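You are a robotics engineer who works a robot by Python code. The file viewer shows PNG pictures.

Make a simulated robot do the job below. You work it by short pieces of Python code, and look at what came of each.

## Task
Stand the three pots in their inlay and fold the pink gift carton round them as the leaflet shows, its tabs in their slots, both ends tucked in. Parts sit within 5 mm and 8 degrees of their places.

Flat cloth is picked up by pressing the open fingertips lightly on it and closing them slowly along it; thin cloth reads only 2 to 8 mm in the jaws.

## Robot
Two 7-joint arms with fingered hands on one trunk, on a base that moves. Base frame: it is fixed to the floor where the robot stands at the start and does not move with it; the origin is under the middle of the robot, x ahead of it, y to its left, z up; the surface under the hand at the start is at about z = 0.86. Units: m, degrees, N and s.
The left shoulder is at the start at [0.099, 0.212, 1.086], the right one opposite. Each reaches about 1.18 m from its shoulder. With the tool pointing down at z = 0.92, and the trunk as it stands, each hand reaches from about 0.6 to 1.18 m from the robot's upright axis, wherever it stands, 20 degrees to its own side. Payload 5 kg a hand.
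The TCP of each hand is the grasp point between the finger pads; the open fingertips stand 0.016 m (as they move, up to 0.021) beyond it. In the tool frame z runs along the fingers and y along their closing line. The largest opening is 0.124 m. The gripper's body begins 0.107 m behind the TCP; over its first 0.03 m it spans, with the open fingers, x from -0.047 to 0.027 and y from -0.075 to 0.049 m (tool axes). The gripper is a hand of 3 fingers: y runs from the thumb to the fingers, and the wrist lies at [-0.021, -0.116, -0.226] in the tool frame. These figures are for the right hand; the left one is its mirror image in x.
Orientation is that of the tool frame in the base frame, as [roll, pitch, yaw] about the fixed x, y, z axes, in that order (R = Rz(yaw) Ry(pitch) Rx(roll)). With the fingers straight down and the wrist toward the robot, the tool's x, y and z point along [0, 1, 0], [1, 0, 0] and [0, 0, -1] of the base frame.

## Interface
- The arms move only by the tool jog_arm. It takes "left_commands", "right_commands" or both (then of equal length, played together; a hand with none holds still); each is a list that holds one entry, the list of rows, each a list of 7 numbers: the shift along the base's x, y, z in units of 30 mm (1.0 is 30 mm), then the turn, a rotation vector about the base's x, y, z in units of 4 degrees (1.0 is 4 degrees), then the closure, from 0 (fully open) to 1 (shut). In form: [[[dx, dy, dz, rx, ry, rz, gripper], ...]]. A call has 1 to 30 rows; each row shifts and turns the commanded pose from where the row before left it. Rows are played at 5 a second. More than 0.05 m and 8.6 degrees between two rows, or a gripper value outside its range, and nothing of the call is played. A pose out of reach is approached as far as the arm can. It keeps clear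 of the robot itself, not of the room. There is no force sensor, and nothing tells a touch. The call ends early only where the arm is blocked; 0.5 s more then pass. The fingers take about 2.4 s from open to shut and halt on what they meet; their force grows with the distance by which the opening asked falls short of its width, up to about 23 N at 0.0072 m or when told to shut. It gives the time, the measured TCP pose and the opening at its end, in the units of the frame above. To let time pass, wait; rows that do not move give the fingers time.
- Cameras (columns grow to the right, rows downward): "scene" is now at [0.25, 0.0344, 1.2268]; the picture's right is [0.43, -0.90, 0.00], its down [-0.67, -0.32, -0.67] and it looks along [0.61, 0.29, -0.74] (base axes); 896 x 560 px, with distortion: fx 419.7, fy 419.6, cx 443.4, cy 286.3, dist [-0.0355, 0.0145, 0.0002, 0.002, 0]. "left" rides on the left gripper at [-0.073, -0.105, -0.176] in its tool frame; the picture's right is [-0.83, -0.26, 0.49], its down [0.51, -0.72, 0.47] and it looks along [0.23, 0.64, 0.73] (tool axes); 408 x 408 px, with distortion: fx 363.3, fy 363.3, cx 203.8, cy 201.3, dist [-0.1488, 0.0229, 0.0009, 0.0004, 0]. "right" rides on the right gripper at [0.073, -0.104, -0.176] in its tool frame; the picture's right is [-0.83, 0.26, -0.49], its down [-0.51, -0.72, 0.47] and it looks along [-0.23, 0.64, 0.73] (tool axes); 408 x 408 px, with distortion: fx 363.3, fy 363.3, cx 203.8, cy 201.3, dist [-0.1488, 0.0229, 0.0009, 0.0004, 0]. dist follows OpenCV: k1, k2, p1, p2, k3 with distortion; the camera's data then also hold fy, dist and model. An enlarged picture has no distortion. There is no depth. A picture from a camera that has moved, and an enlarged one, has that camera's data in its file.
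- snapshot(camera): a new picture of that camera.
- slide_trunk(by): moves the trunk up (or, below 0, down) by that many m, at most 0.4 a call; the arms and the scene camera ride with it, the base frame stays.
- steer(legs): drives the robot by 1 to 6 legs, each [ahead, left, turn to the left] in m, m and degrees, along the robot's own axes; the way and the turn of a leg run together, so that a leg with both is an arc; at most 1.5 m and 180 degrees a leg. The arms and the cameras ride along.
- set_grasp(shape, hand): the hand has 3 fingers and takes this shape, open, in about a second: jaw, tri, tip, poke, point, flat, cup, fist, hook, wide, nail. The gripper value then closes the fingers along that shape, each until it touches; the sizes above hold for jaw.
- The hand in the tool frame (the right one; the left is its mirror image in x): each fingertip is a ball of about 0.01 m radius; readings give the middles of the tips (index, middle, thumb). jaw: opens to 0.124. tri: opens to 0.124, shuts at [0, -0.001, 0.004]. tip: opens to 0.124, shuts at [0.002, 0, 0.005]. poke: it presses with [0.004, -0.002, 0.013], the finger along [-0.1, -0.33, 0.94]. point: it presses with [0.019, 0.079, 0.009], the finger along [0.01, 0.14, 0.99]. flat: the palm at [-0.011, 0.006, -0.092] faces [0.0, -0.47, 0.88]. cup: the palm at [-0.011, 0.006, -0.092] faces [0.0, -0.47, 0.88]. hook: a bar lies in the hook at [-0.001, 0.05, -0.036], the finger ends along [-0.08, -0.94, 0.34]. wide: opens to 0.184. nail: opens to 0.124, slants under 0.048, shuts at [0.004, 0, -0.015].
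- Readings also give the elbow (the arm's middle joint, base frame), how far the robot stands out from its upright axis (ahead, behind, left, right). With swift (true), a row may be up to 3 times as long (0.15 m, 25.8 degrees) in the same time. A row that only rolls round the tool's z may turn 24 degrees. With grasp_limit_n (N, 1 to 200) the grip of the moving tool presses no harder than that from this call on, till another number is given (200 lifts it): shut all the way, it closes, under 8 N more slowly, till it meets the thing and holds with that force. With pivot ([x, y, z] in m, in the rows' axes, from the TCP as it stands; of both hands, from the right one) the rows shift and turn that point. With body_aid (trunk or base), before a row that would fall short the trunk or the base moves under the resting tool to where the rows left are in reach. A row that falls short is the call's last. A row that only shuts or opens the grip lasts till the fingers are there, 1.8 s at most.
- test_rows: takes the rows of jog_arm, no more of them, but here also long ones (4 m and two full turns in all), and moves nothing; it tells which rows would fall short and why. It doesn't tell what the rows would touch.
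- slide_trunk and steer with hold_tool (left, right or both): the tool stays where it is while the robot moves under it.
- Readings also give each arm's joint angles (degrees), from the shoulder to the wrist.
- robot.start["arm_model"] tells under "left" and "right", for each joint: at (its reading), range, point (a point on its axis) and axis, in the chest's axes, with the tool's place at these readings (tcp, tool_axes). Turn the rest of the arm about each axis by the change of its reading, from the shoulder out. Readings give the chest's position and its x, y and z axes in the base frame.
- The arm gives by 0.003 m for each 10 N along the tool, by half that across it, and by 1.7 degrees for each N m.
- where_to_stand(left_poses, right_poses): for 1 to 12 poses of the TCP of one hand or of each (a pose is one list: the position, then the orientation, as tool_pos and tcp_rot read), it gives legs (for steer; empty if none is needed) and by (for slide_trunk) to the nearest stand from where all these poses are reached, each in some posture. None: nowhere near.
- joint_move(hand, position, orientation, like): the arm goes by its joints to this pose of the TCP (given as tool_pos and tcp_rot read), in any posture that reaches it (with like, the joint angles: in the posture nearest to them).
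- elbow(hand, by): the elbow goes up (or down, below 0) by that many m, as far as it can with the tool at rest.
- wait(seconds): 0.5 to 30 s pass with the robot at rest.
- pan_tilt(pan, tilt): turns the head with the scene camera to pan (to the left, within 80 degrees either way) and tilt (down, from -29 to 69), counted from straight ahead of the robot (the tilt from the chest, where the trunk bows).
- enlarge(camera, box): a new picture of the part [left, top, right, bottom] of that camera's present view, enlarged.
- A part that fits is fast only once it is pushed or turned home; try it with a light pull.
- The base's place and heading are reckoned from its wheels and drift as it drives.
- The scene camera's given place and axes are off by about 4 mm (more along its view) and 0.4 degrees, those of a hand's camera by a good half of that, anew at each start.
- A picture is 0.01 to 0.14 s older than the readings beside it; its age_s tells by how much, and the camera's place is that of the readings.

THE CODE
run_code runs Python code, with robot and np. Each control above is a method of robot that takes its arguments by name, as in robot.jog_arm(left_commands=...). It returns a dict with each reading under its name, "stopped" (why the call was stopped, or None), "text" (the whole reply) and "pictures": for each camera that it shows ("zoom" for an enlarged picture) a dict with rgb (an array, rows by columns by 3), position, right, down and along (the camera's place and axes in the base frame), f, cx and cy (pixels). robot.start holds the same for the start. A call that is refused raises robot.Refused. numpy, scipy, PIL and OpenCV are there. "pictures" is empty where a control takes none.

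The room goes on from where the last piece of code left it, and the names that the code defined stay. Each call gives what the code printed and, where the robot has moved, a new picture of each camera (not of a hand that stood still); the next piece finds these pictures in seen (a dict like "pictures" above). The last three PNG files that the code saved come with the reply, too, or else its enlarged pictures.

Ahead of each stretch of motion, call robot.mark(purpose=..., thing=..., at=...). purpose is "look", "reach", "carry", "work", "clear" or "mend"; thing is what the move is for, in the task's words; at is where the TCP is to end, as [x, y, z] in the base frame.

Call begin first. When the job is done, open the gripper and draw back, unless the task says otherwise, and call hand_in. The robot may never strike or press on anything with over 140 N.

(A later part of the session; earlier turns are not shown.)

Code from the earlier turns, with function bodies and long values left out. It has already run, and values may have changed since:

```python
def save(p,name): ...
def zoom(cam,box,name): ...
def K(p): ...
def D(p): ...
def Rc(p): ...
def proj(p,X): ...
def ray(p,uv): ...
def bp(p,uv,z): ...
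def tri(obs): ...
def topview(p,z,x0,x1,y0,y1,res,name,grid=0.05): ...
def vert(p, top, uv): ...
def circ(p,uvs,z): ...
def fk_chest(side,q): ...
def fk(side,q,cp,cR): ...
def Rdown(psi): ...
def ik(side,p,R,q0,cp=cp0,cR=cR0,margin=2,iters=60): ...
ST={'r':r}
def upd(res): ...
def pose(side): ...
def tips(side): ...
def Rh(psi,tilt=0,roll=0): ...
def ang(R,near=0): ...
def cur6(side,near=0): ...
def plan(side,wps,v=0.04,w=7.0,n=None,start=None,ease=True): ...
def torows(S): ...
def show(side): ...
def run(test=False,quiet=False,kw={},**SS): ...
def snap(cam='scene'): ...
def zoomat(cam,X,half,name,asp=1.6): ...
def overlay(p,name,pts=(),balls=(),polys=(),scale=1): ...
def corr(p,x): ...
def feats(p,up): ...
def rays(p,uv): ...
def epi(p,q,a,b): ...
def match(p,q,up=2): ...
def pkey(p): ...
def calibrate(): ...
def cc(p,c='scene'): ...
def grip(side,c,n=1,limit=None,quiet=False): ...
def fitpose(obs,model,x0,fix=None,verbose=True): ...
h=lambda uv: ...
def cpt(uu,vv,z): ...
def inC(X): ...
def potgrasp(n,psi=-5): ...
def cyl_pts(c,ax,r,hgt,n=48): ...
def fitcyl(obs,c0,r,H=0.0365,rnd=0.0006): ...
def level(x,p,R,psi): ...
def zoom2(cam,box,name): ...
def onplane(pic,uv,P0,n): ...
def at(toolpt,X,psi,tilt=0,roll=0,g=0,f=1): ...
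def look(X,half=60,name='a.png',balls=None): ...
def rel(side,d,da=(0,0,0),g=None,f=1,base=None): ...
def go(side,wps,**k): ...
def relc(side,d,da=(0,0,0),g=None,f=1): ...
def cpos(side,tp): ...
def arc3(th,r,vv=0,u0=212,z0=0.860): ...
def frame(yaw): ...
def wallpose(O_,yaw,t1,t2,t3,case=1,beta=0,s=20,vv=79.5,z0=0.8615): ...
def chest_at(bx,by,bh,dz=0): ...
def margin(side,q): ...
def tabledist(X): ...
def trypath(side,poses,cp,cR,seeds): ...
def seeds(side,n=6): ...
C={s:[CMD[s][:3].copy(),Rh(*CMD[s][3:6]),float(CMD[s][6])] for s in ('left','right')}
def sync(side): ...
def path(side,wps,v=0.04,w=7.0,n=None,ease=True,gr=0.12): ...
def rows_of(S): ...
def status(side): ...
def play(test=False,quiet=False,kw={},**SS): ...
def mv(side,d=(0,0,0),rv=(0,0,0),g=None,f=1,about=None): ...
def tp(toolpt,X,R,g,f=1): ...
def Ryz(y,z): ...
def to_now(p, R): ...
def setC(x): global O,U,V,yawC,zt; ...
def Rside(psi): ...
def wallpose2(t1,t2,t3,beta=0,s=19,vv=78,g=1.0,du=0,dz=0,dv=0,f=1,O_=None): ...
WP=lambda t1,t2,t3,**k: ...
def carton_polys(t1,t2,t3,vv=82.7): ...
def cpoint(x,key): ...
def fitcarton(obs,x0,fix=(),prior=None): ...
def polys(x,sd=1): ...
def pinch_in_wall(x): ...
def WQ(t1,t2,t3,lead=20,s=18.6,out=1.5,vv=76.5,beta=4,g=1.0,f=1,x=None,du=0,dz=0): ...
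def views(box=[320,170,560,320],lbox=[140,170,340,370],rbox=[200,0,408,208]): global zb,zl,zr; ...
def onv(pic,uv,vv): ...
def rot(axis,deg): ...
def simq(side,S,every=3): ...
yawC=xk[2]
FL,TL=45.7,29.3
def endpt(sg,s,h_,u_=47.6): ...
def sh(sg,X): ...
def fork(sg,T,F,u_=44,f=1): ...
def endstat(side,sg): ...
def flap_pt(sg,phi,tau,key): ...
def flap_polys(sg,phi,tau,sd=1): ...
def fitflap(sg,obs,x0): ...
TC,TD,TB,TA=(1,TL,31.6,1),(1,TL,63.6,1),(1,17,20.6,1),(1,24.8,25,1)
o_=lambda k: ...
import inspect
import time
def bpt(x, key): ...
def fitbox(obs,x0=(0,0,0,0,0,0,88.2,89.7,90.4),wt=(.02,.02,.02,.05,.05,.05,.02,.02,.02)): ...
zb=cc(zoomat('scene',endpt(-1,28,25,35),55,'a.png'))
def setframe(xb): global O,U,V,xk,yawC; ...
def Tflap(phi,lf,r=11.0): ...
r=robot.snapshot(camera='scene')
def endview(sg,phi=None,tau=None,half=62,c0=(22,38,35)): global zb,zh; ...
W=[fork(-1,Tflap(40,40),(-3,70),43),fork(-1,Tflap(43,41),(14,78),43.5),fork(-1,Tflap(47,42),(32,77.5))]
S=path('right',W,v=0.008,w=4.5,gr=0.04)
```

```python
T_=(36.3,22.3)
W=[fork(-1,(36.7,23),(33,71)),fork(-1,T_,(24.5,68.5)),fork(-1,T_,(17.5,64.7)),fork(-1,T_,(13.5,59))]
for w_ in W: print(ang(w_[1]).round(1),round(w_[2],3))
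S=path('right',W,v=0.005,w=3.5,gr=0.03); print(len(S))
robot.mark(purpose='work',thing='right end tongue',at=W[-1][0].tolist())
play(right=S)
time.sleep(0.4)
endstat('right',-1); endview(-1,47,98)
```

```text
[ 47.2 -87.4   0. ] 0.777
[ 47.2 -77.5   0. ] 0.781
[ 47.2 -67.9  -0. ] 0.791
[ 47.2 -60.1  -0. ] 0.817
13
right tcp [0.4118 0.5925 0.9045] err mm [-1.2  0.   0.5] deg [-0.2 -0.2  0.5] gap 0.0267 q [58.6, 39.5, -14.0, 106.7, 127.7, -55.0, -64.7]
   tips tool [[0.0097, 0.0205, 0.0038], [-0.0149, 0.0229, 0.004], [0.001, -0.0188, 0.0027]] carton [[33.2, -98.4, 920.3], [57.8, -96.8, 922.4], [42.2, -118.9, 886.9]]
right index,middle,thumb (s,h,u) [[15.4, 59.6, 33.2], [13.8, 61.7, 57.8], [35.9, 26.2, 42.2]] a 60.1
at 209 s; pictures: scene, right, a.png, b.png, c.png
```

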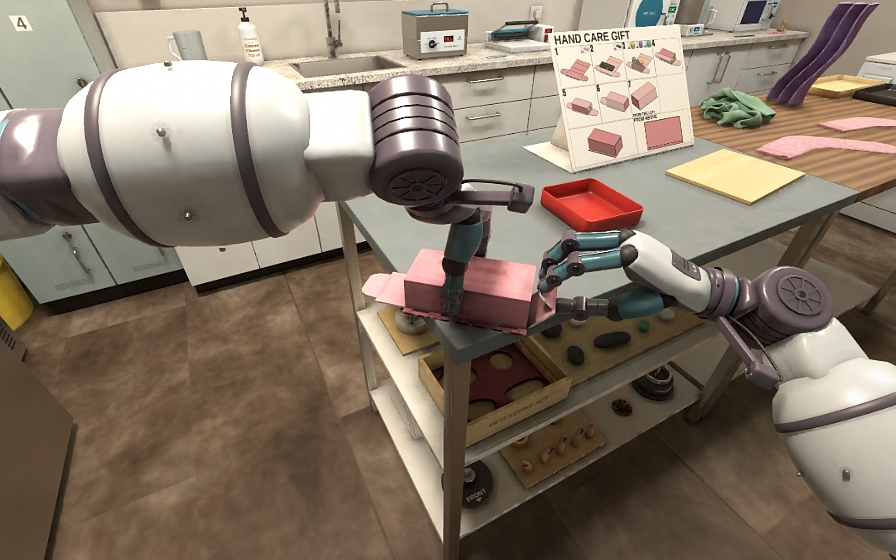

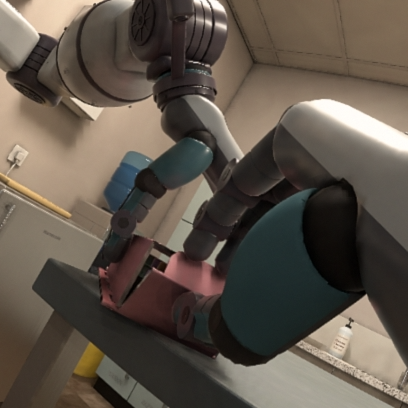

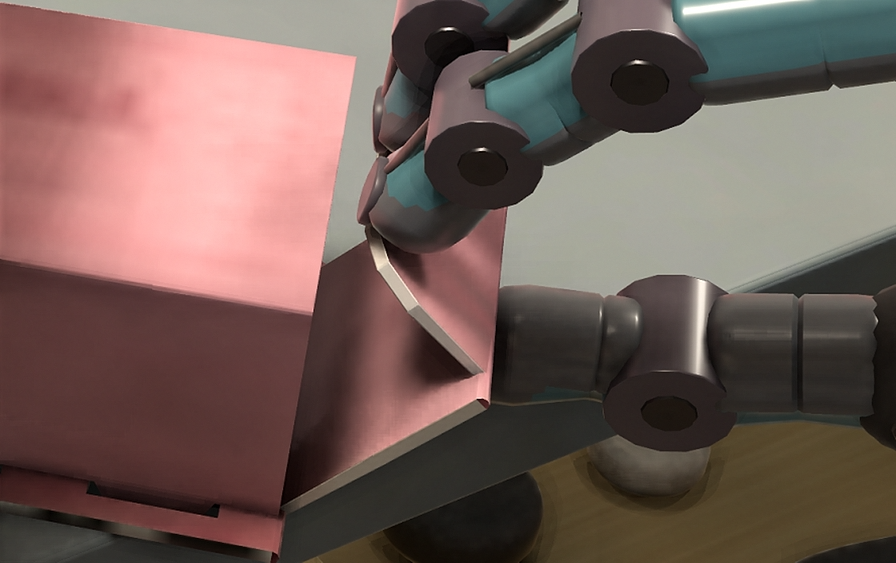

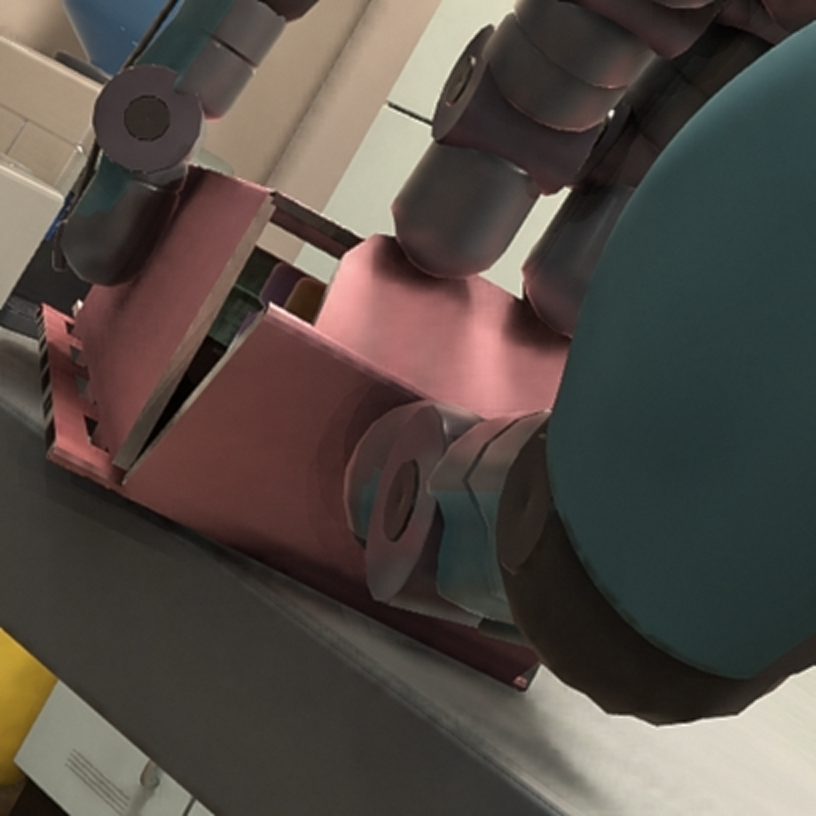

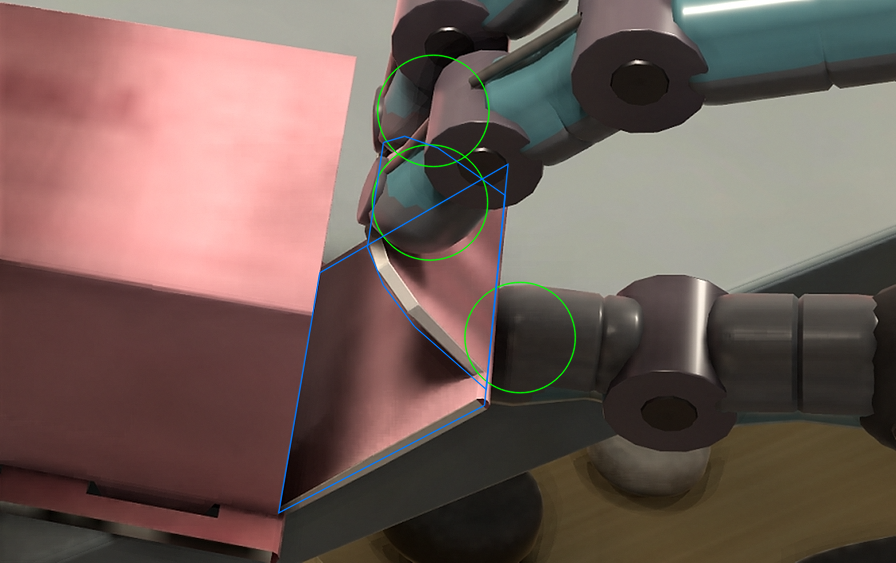

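```python
W=[fork(-1,(35.8,22),(13.5,53)),fork(-1,(35.3,22),(13.7,49)),fork(-1,(32,25.5),(13.7,49))]
for w_ in W: print(ang(w_[1]).round(1),round(w_[2],3))
S=path('right',W,v=0.003,w=3,gr=0.025); print(len(S))
robot.mark(purpose='work',thing='right end tongue',at=W[-1][0].tolist())
play(right=S)
time.sleep(0.4)
endstat('right',-1); endview(-1,55,115)
```

```text
[ 47.2 -56.5  -0. ] 0.858
[ 47.2 -53.8  -0. ] 0.887
[ 47.2 -55.    0. ] 0.925
8
right tcp [0.4131 0.596  0.9015] err mm [-1.5  1.8  0.6] deg [-0.4 -0.   0.3] gap 0.0218 q [61.1, 42.2, -16.8, 107.8, 124.0, -54.6, -60.4]
   tips tool [[0.0081, 0.0194, 0.0051], [-0.0157, 0.0233, 0.0047], [0.0, -0.0161, 0.0018]] carton [[33.4, -93.1, 914.3], [57.2, -91.0, 917.9], [41.8, -116.2, 887.3]]
right index,middle,thumb (s,h,u) [[10.1, 53.6, 33.4], [8.0, 57.2, 57.2], [33.2, 26.6, 41.8]] a 54.7
at 211 s; pictures: scene, right, a.png, b.png, c.png
```

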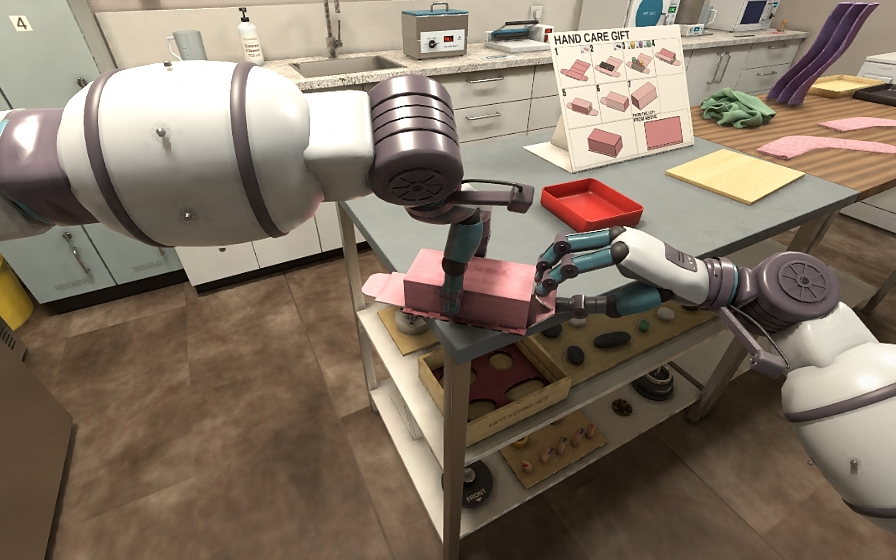

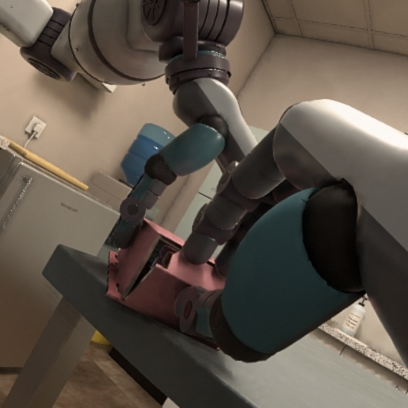

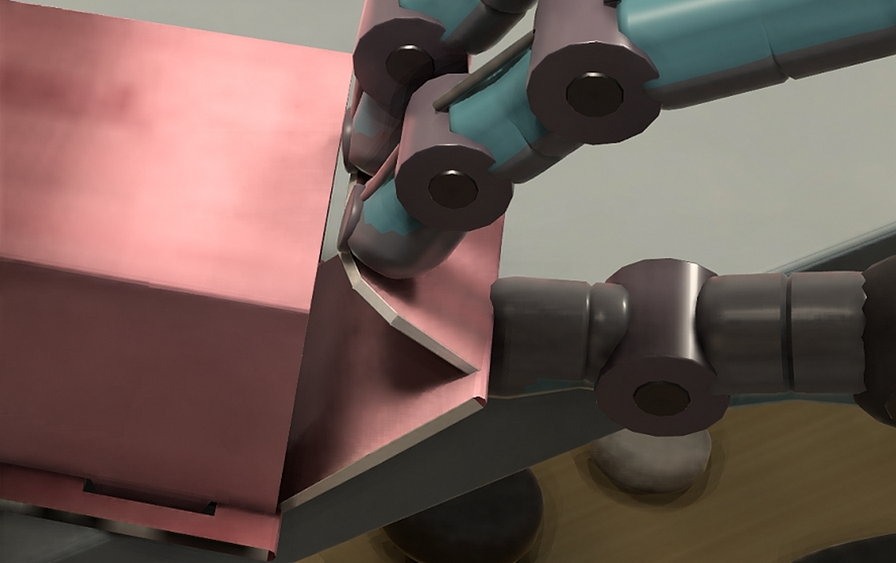

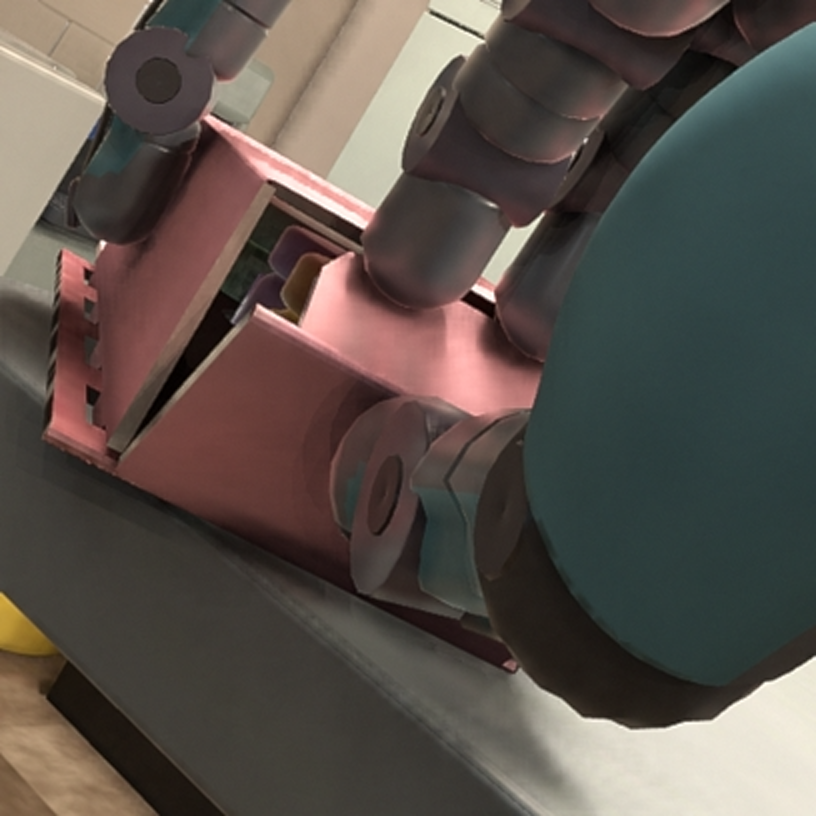

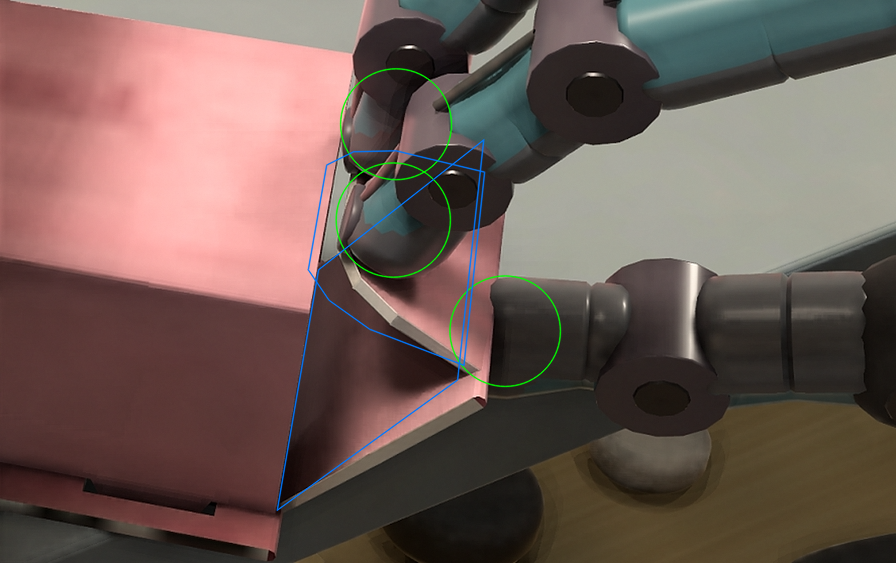

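```python
upd(robot.wait(seconds=1.0)); status('right'); endstat('right',-1); status('left')
endview(-1,48,107,half=40,c0=(15,42,35))
```

```text
right tcp [0.4133 0.596  0.9012] err mm [-1.3  1.8  0.3] deg [-0.4  0.1  0.4] gap 0.0218 q [61.1, 42.2, -16.9, 107.9, 123.9, -54.5, -60.4]
   tips tool [[0.009, 0.0188, 0.0052], [-0.0157, 0.0233, 0.0047], [0.0009, -0.0162, 0.0015]] carton [[32.7, -93.2, 913.5], [57.3, -90.8, 917.5], [41.0, -116.4, 887.1]]
right index,middle,thumb (s,h,u) [[10.2, 52.8, 32.7], [7.8, 56.8, 57.3], [33.4, 26.4, 41.0]] a 54.6
left tcp [0.5049 0.6765 0.8919] err mm [ 1.5 -0.1  1.4] deg [0.  0.  0.2] gap 0.0721 q [129.3, 37.9, -89.5, 116.2, 59.3, -75.7, 68.3]
   tips tool [[-0.0078, 0.0424, 0.0047], [0.0151, 0.0435, 0.0054], [0.0006, -0.0517, 0.0031]] carton [[96.5, 3.7, 887.2], [98.4, 26.6, 886.5], [2.8, 15.5, 888.8]]
at 212 s; pictures: scene, a.png, b.png, c.png
```

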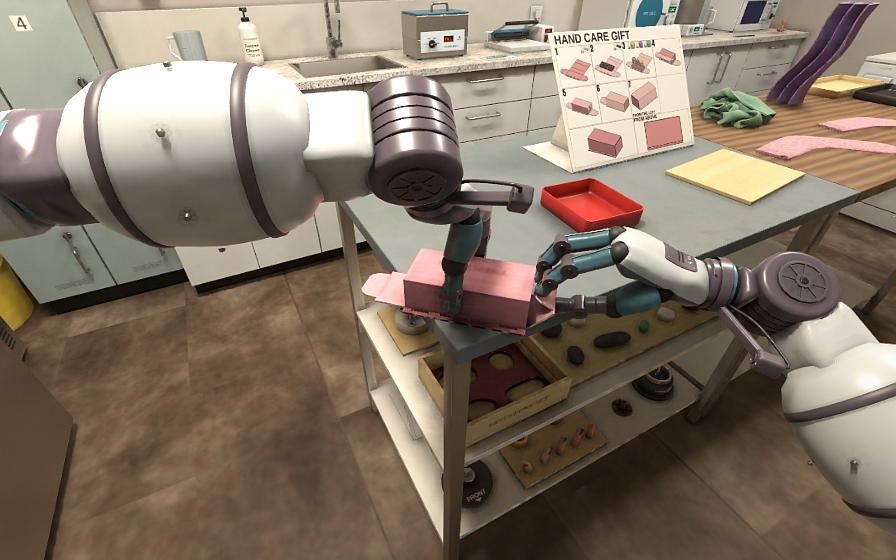

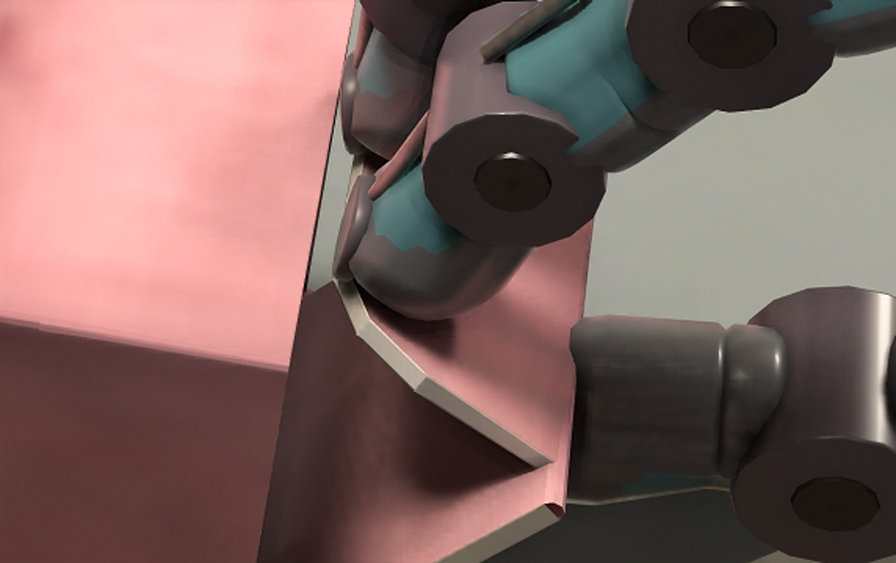

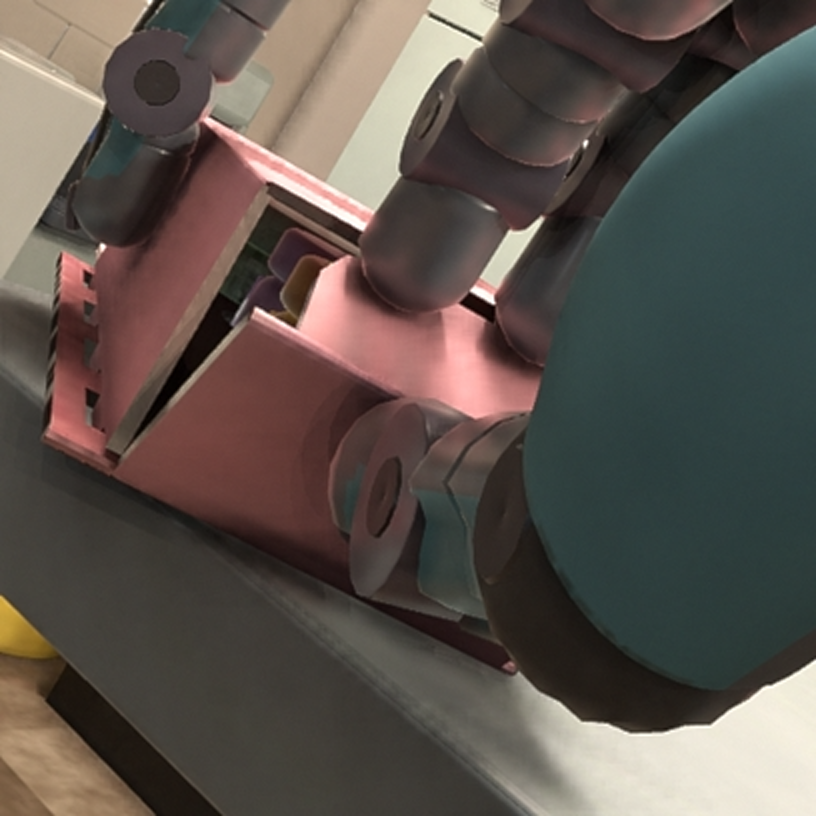

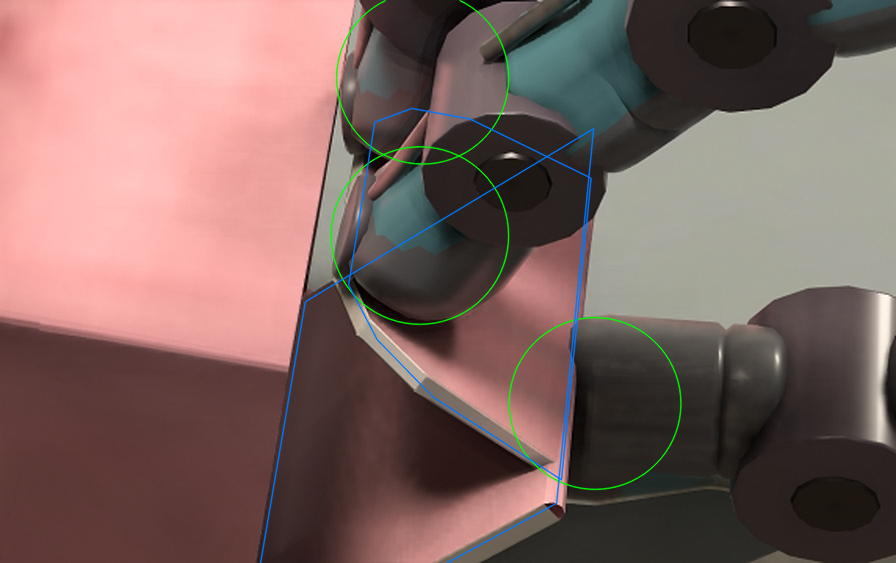

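```python
W=[fork(-1,(30,22.5),(14,49.7)),fork(-1,(25.5,21.5),(14,50))]
for w_ in W: print(ang(w_[1]).round(1),round(w_[2],3))
S=path('right',W,v=0.003,w=2.5,gr=0.025); print(len(S))
robot.mark(purpose='work',thing='right end tongue',at=W[-1][0].tolist())
play(right=S)
time.sleep(0.4)
endstat('right',-1); endview(-1,57,112,half=45,c0=(15,38,35))
```

```text
[ 47.2 -62.3   0. ] 0.911
[ 47.2 -70.8  -0. ] 0.918
10
right tcp [0.4122 0.5955 0.9012] err mm [-4.  -0.4  2.7] deg [-0.7  0.1  0.1] gap 0.0215 q [54.4, 32.9, -9.4, 104.4, 133.3, -57.1, -71.9]
   tips tool [[0.0084, 0.0201, 0.0055], [-0.0156, 0.0234, 0.0057], [0.0003, -0.0157, 0.0022]] carton [[32.8, -97.4, 918.2], [56.8, -96.0, 921.4], [41.1, -112.6, 885.7]]
right index,middle,thumb (s,h,u) [[14.4, 57.5, 32.8], [13.0, 60.7, 56.8], [29.6, 25.0, 41.1]] a 70.2
at 214 s; pictures: scene, right, a.png, b.png, c.png
```

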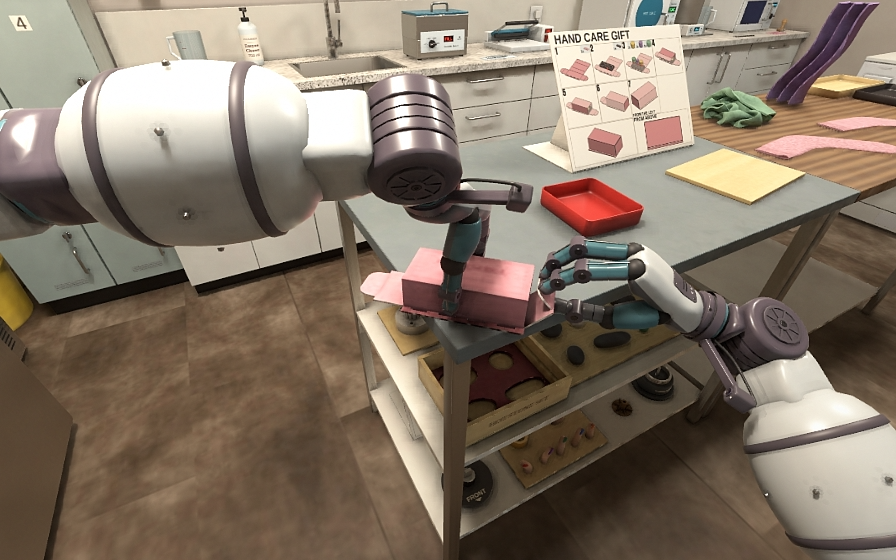

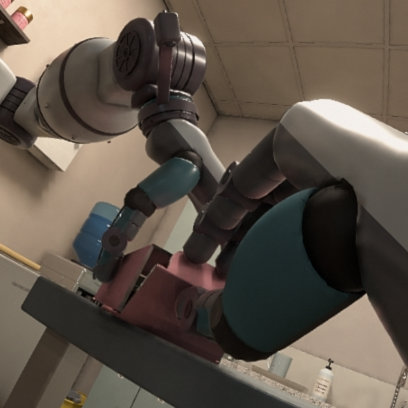

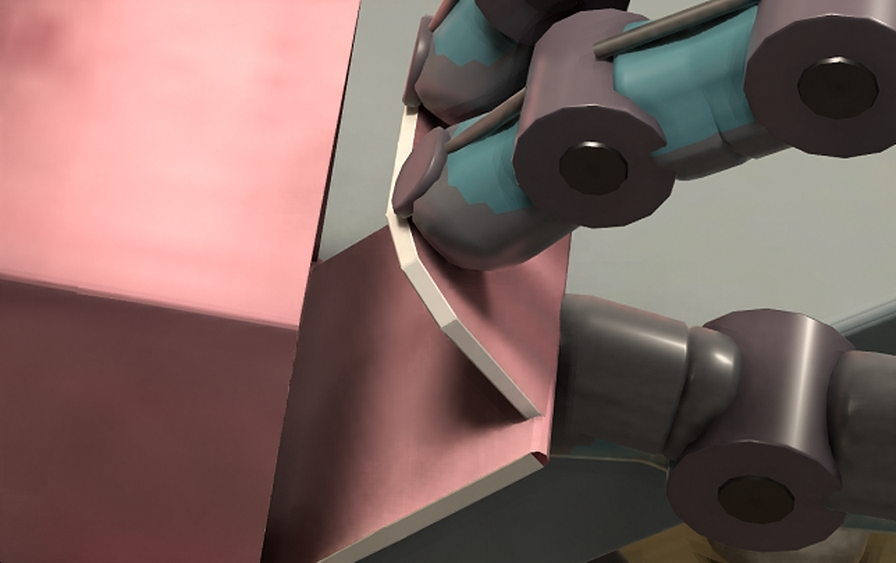

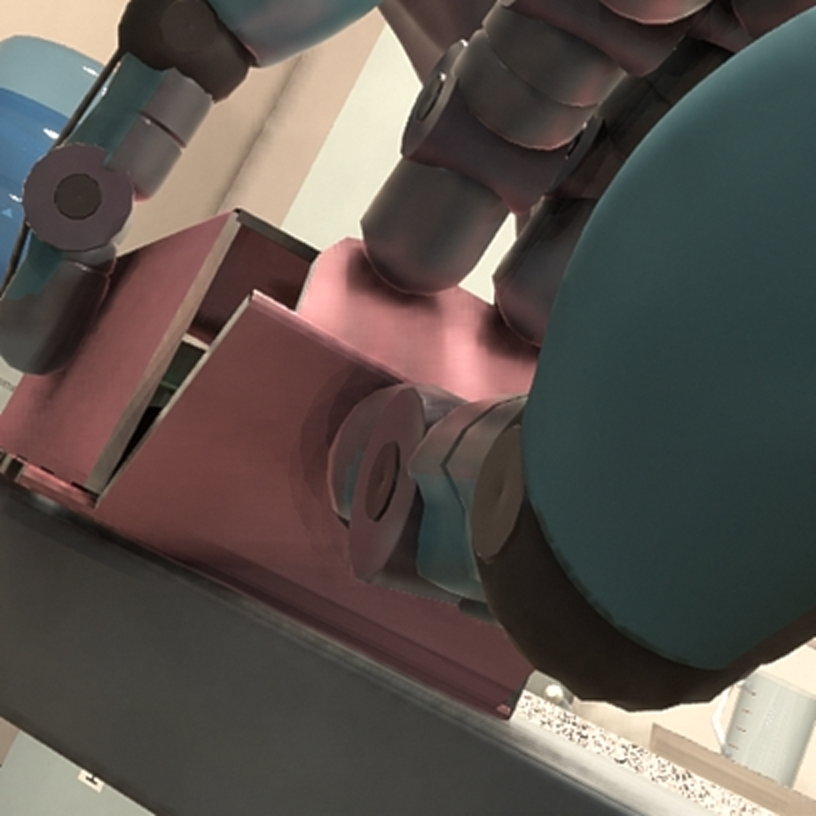

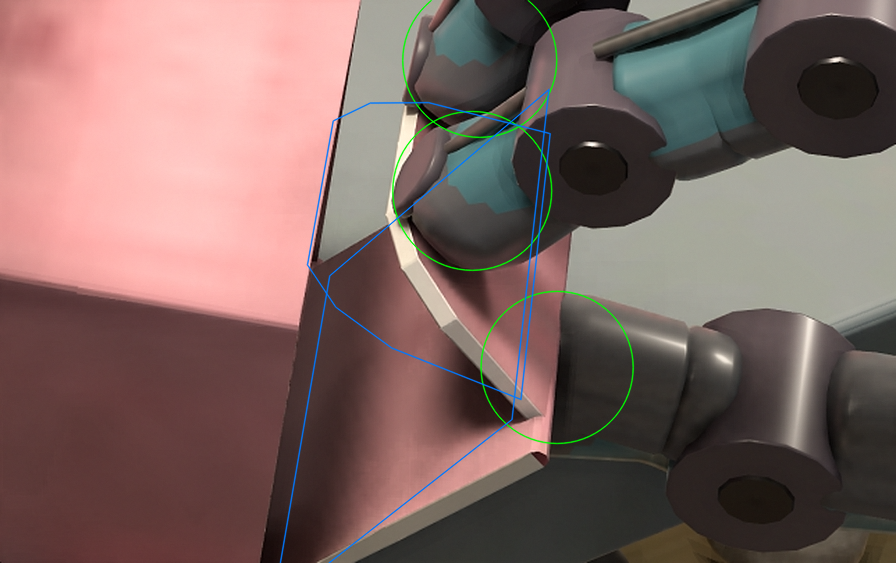

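```python
def Fton(phi,tau,l,n):
    p=np.radians(phi); t=np.radians(phi+tau)
    return (FL*np.cos(p)+l*np.cos(t)+n*np.sin(t),FL*np.sin(p)+l*np.sin(t)-n*np.cos(t))
def show(TF,sg=-1):
    W=[]
    for x in TF:
        w_=fork(sg,*x); W.append(w_); print(np.round(x[0],1),np.round(x[1],1),'a',abs(ang(w_[1])[1]).round(1) if False else round(np.degrees(np.arccos(-w_[1][2,2])),1),'g',round(w_[2],3),'d',round(np.linalg.norm(np.subtract(x[0],x[1])),1))
    return W
TF=[((35.5,23),(18,64)),((35,24),(27,72)),(Tflap(50,41,7.5),(35,72)),(Tflap(51,41,7.5),Fton(51,55,28,14.5)),(Tflap(51,41,7.5),Fton(51,55,20,14)),
    (Tflap(51,41,7.5),Fton(51,68,18,10.5)),(Tflap(49,42,8),Fton(49,85,16,10)),(Tflap(47,43,9),Fton(47,113,14,10))]
W=show(TF)
S=path('right',W,v=0.008,w=4.5,gr=0.04); print(len(S))
play(test=True,right=S)
simq('right',S,every=2)
```

```text
[35.5 23. ] [18 64] a 68.8 g 0.806 d 44.6
[35 24] [27 72] a 82.3 g 0.773 d 48.7
[32.1 26.6] [35 72] a 95.5 g 0.799 d 45.5
[31.6 27.1] [35.  66.4] a 97.1 g 0.848 d 39.4
[31.6 27.1] [36.7 58.6] a 101.9 g 0.909 d 31.9
[31.6 27.1] [29.2 56.3] a 88.2 g 0.929 d 29.3
[33.6 26.4] [26.1 52.9] a 77.3 g 0.944 d 27.5
[35.9 25.3] [21.4 47.6] a 60.2 g 0.951 d 26.6
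24
23 rows: every row is in reach
right fingertips at the last pose, as now bent (base frame): [[0.414, 0.607, 0.915], [0.433, 0.592, 0.917], [0.406, 0.586, 0.885]]
0 [ 54.  31.  -8. 104. 132. -58. -71.] 0.0
2 [ 54.  30.  -6. 104. 129. -59. -69.] 0.0
4 [ 54.  29.  -4. 105. 127. -61. -66.] 0.0
6 [ 52.  21.   0. 103. 130. -64. -70.] 0.0
8 [ 51.  14.   5. 100. 133. -68. -73.] 0.0
10 [ 50.   8.   8.  98. 135. -72. -76.] 0.0
12 [ 50.   4.  11.  96. 136. -74. -77.] 0.0
14 [ 51.   5.  11.  97. 132. -74. -74.] 0.0
16 [ 51.   9.   9. 100. 126. -73. -70.] 0.0
18 [ 52.  13.   8. 102. 121. -72. -65.] 0.0
20 [ 54.  18.   5. 105. 116. -72. -60.] 0.0
22 [ 56.  21.   3. 106. 111. -72. -55.] 0.0
23 [ 56.  22.   2. 107. 111. -72. -55.] 0.0
at 214 s; pictures: scene
```

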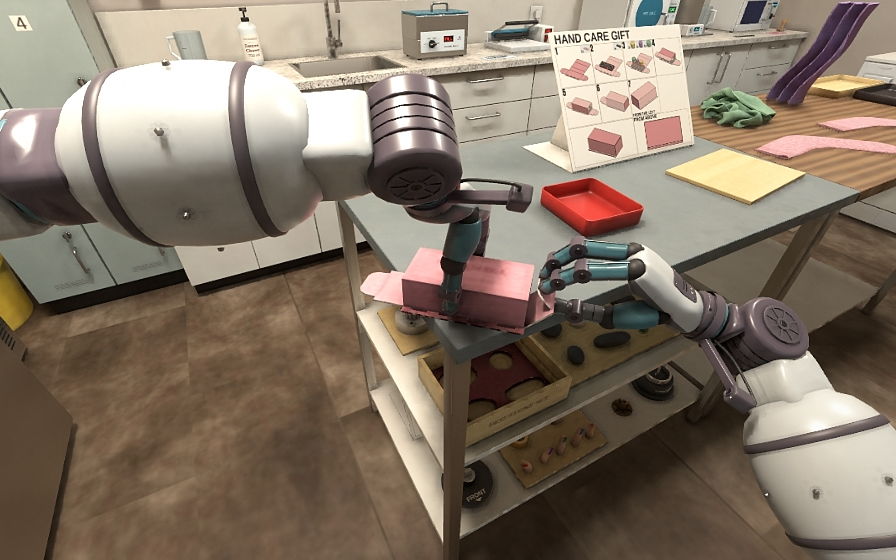

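```python
TF=[((34,22.5),(18,64)),((34,23.5),(27,72)),(Tflap(51,40,8),(35,73)),(Tflap(53,40,8),(37,67)),(Tflap(53,40,8),(36.5,59))]
W=show(TF)
S=path('right',W,v=0.008,w=4.5,gr=0.04); print(len(S))
robot.mark(purpose='mend',thing='right end tongue',at=W[-1][0].tolist())
play(right=S)
time.sleep(0.4)
endstat('right',-1); status('left'); endview(-1,53,55,half=50,c0=(18,40,35))
```

```text
[34.  22.5] [18 64] a 70.8 g 0.807 d 44.5
[34.  23.5] [27 72] a 83.5 g 0.77 d 49.0
[31.4 26.1] [35 73] a 96.2 g 0.786 d 47.1
[30.5 27.1] [37 67] a 101.4 g 0.84 d 40.4
[30.5 27.1] [36.5 59. ] a 103.4 g 0.904 d 32.4
15
right tcp [0.4061 0.587  0.9036] err mm [-0.4  1.6  0. ] deg [-0.3  0.2 -0.2] gap 0.02 q [49.3, 9.7, 3.4, 95.0, 146.6, -69.8, -85.1]
   tips tool [[0.0085, 0.0132, 0.0028], [-0.015, 0.0168, 0.0033], [0.0015, -0.0121, 0.0012]] carton [[34.1, -120.0, 917.1], [57.6, -120.4, 920.7], [41.2, -115.9, 892.1]]
right index,middle,thumb (s,h,u) [[37.0, 56.4, 34.1], [37.4, 60.0, 57.6], [32.9, 31.4, 41.2]] a 77.0
left tcp [0.5049 0.6769 0.8909] err mm [1.5 0.3 0.4] deg [0.  0.  0.2] gap 0.0734 q [129.3, 37.8, -89.5, 116.2, 59.4, -75.8, 68.3]
   tips tool [[-0.0078, 0.0424, 0.0047], [0.0157, 0.0431, 0.0055], [-0.0006, -0.0521, 0.0027]] carton [[96.2, 4.0, 886.2], [97.8, 27.5, 885.4], [2.1, 14.6, 888.2]]
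at 218 s; pictures: scene, right, a.png, b.png, c.png
```

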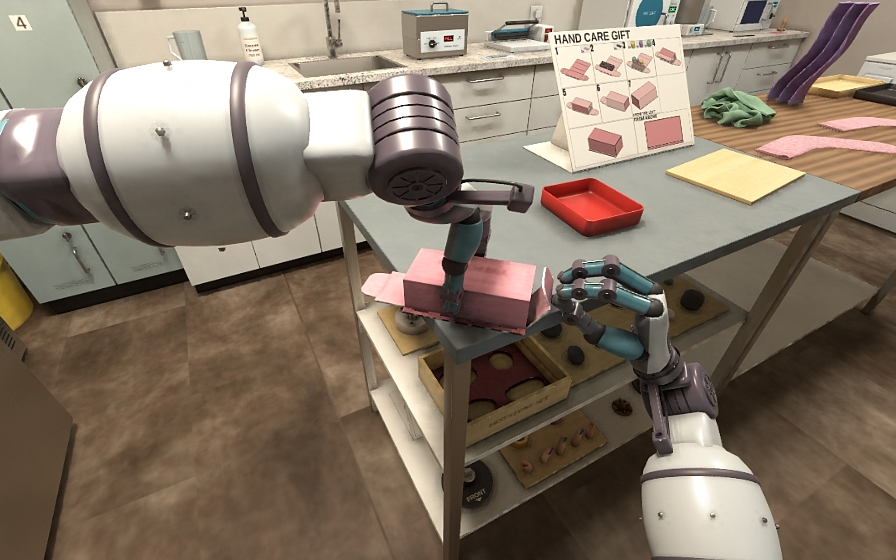

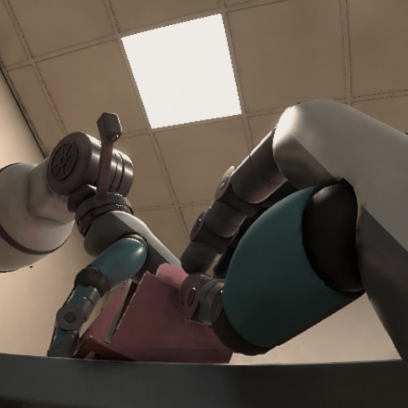

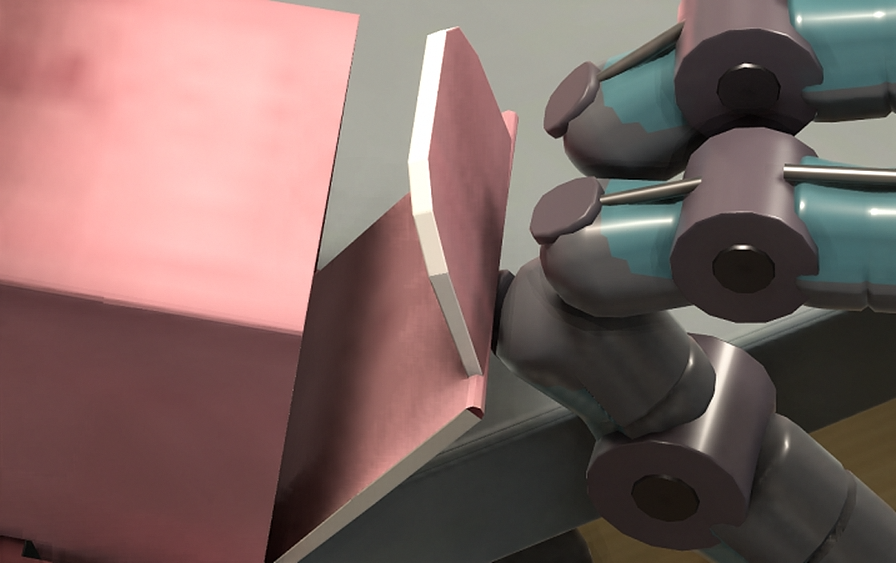

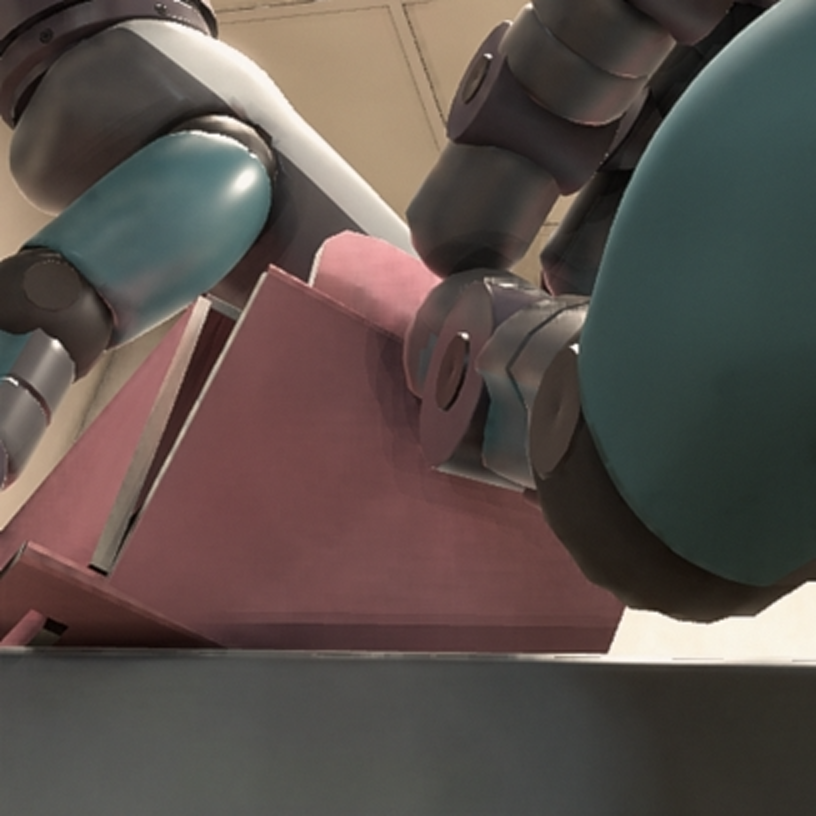

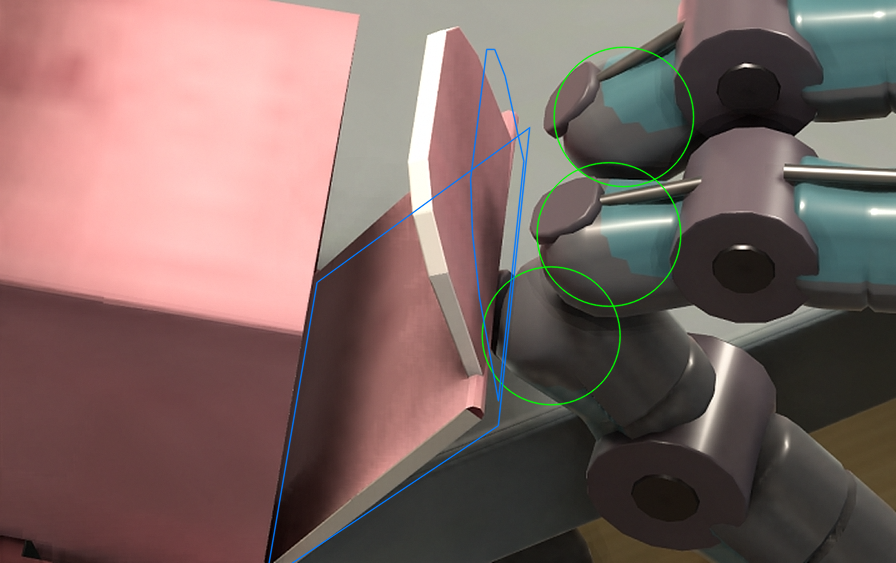

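```python
upd(robot.wait(seconds=0.6)); status('right'); endstat('right',-1)
endview(-1,57,62,half=50,c0=(18,40,35))
```

```text
right tcp [0.4057 0.5868 0.9037] err mm [-0.8  1.4  0.1] deg [-0.3  0.2 -0.1] gap 0.0092 q [49.3, 9.7, 3.4, 95.0, 146.7, -69.8, -85.1]
   tips tool [[0.0081, 0.0146, 0.0049], [-0.0154, 0.0152, 0.0048], [-0.0004, -0.0138, 0.0028]] carton [[34.3, -118.7, 919.0], [57.8, -118.9, 919.6], [42.9, -114.3, 890.9]]
right index,middle,thumb (s,h,u) [[35.7, 58.3, 34.3], [35.9, 58.9, 57.8], [31.3, 30.2, 42.9]] a 77.0
at 219 s; pictures: scene, right, a.png, b.png, c.png
```

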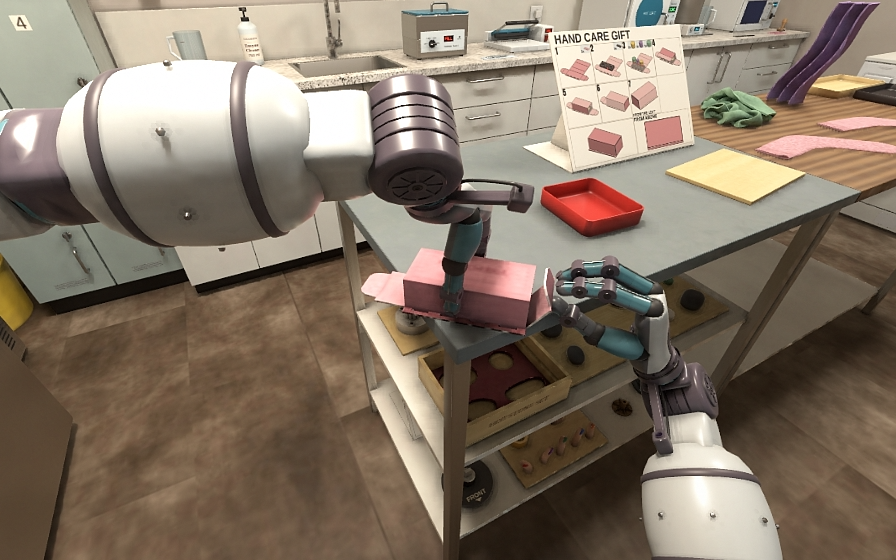

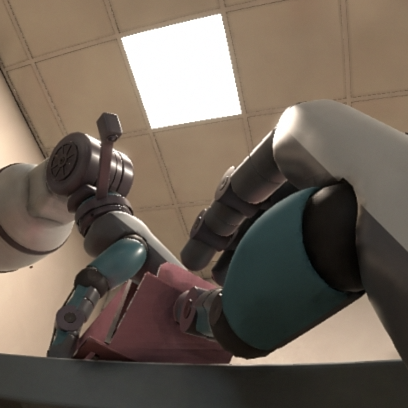

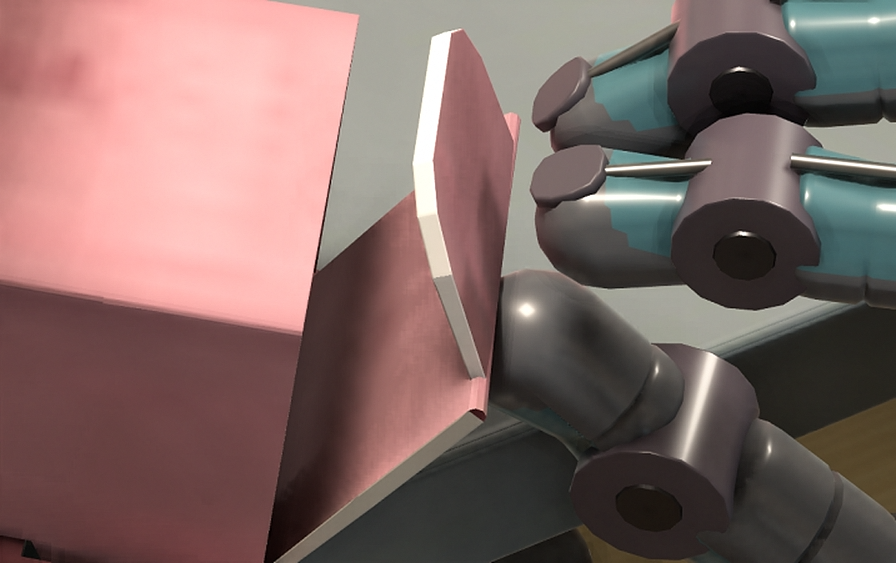

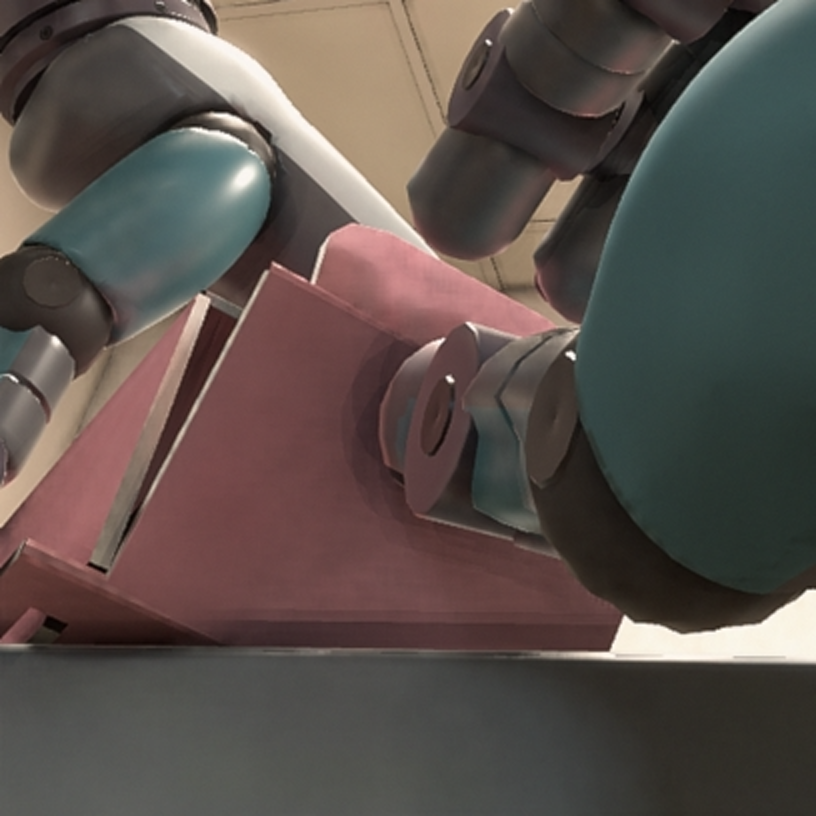

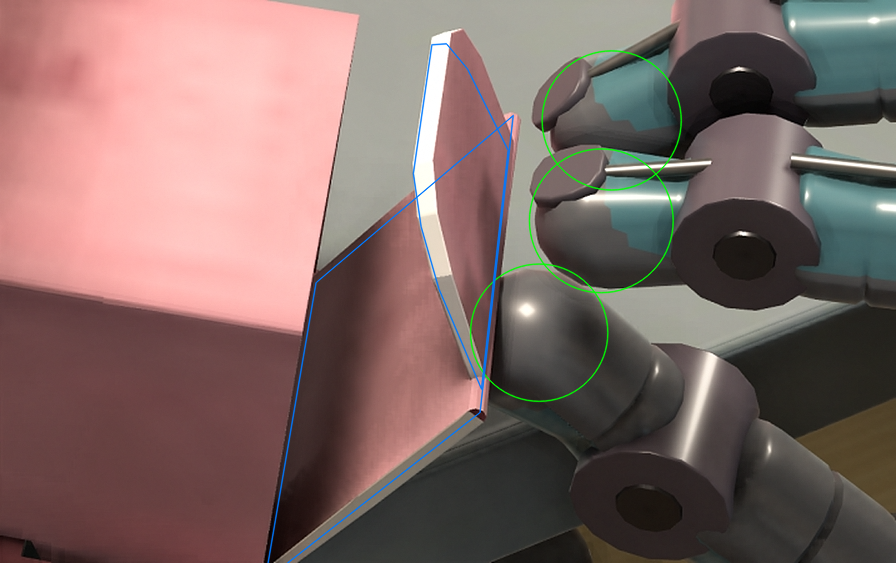

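```python
def forkg(sg,T,a,g,u_=44,f=1):
    w_=(1-g)*124; R=Rh(yawC-sg*90,-a); return (endpt(sg,*T,u_)-R@np.array([0,-(w_/2+11)/1000,0.0033]),R,g,f)
def Fof(T,a,g): 
    dy=(1-g)*124+20.5; a=np.radians(a); return np.round([T[0]-dy*np.cos(a)-1.5*np.sin(a),T[1]+dy*np.sin(a)-1.5*np.cos(a)],1)
g0=C['right'][2]
TA_=[((32,24.5),88),((34.5,21.5),73),((35.5,19.3),58.5)]
for T,a in TA_: print(T,Fof(T,a,g0))
W=[forkg(-1,T,a,g0) for T,a in TA_]
S=path('right',W,v=0.006,w=4); print(len(S))
robot.mark(purpose='work',thing='right end tongue',at=W[-1][0].tolist())
play(right=S)
time.sleep(0.4)
endstat('right',-1); endview(-1,47,113,half=50,c0=(18,40,35))
```

```text
(32, 24.5) [29.4 56.8]
(34.5, 21.5) [23.6 52. ]
(35.5, 19.3) [17.3 46.1]
15
right tcp [0.4116 0.5927 0.8971] err mm [-0.5  1.3  0.9] deg [-0.6 -0.   0.1] gap 0.012 q [57.5, 36.2, -10.4, 107.0, 121.7, -58.7, -60.9]
   tips tool [[0.0083, 0.0148, 0.0048], [-0.0146, 0.0155, 0.0054], [-0.0004, -0.0169, 0.0026]] carton [[34.4, -99.9, 907.1], [57.3, -99.0, 907.5], [43.3, -118.6, 881.4]]
right index,middle,thumb (s,h,u) [[16.9, 46.4, 34.4], [16.0, 46.8, 57.3], [35.6, 20.7, 43.3]] a 58.1
at 222 s; pictures: scene, right, a.png, b.png, c.png
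```

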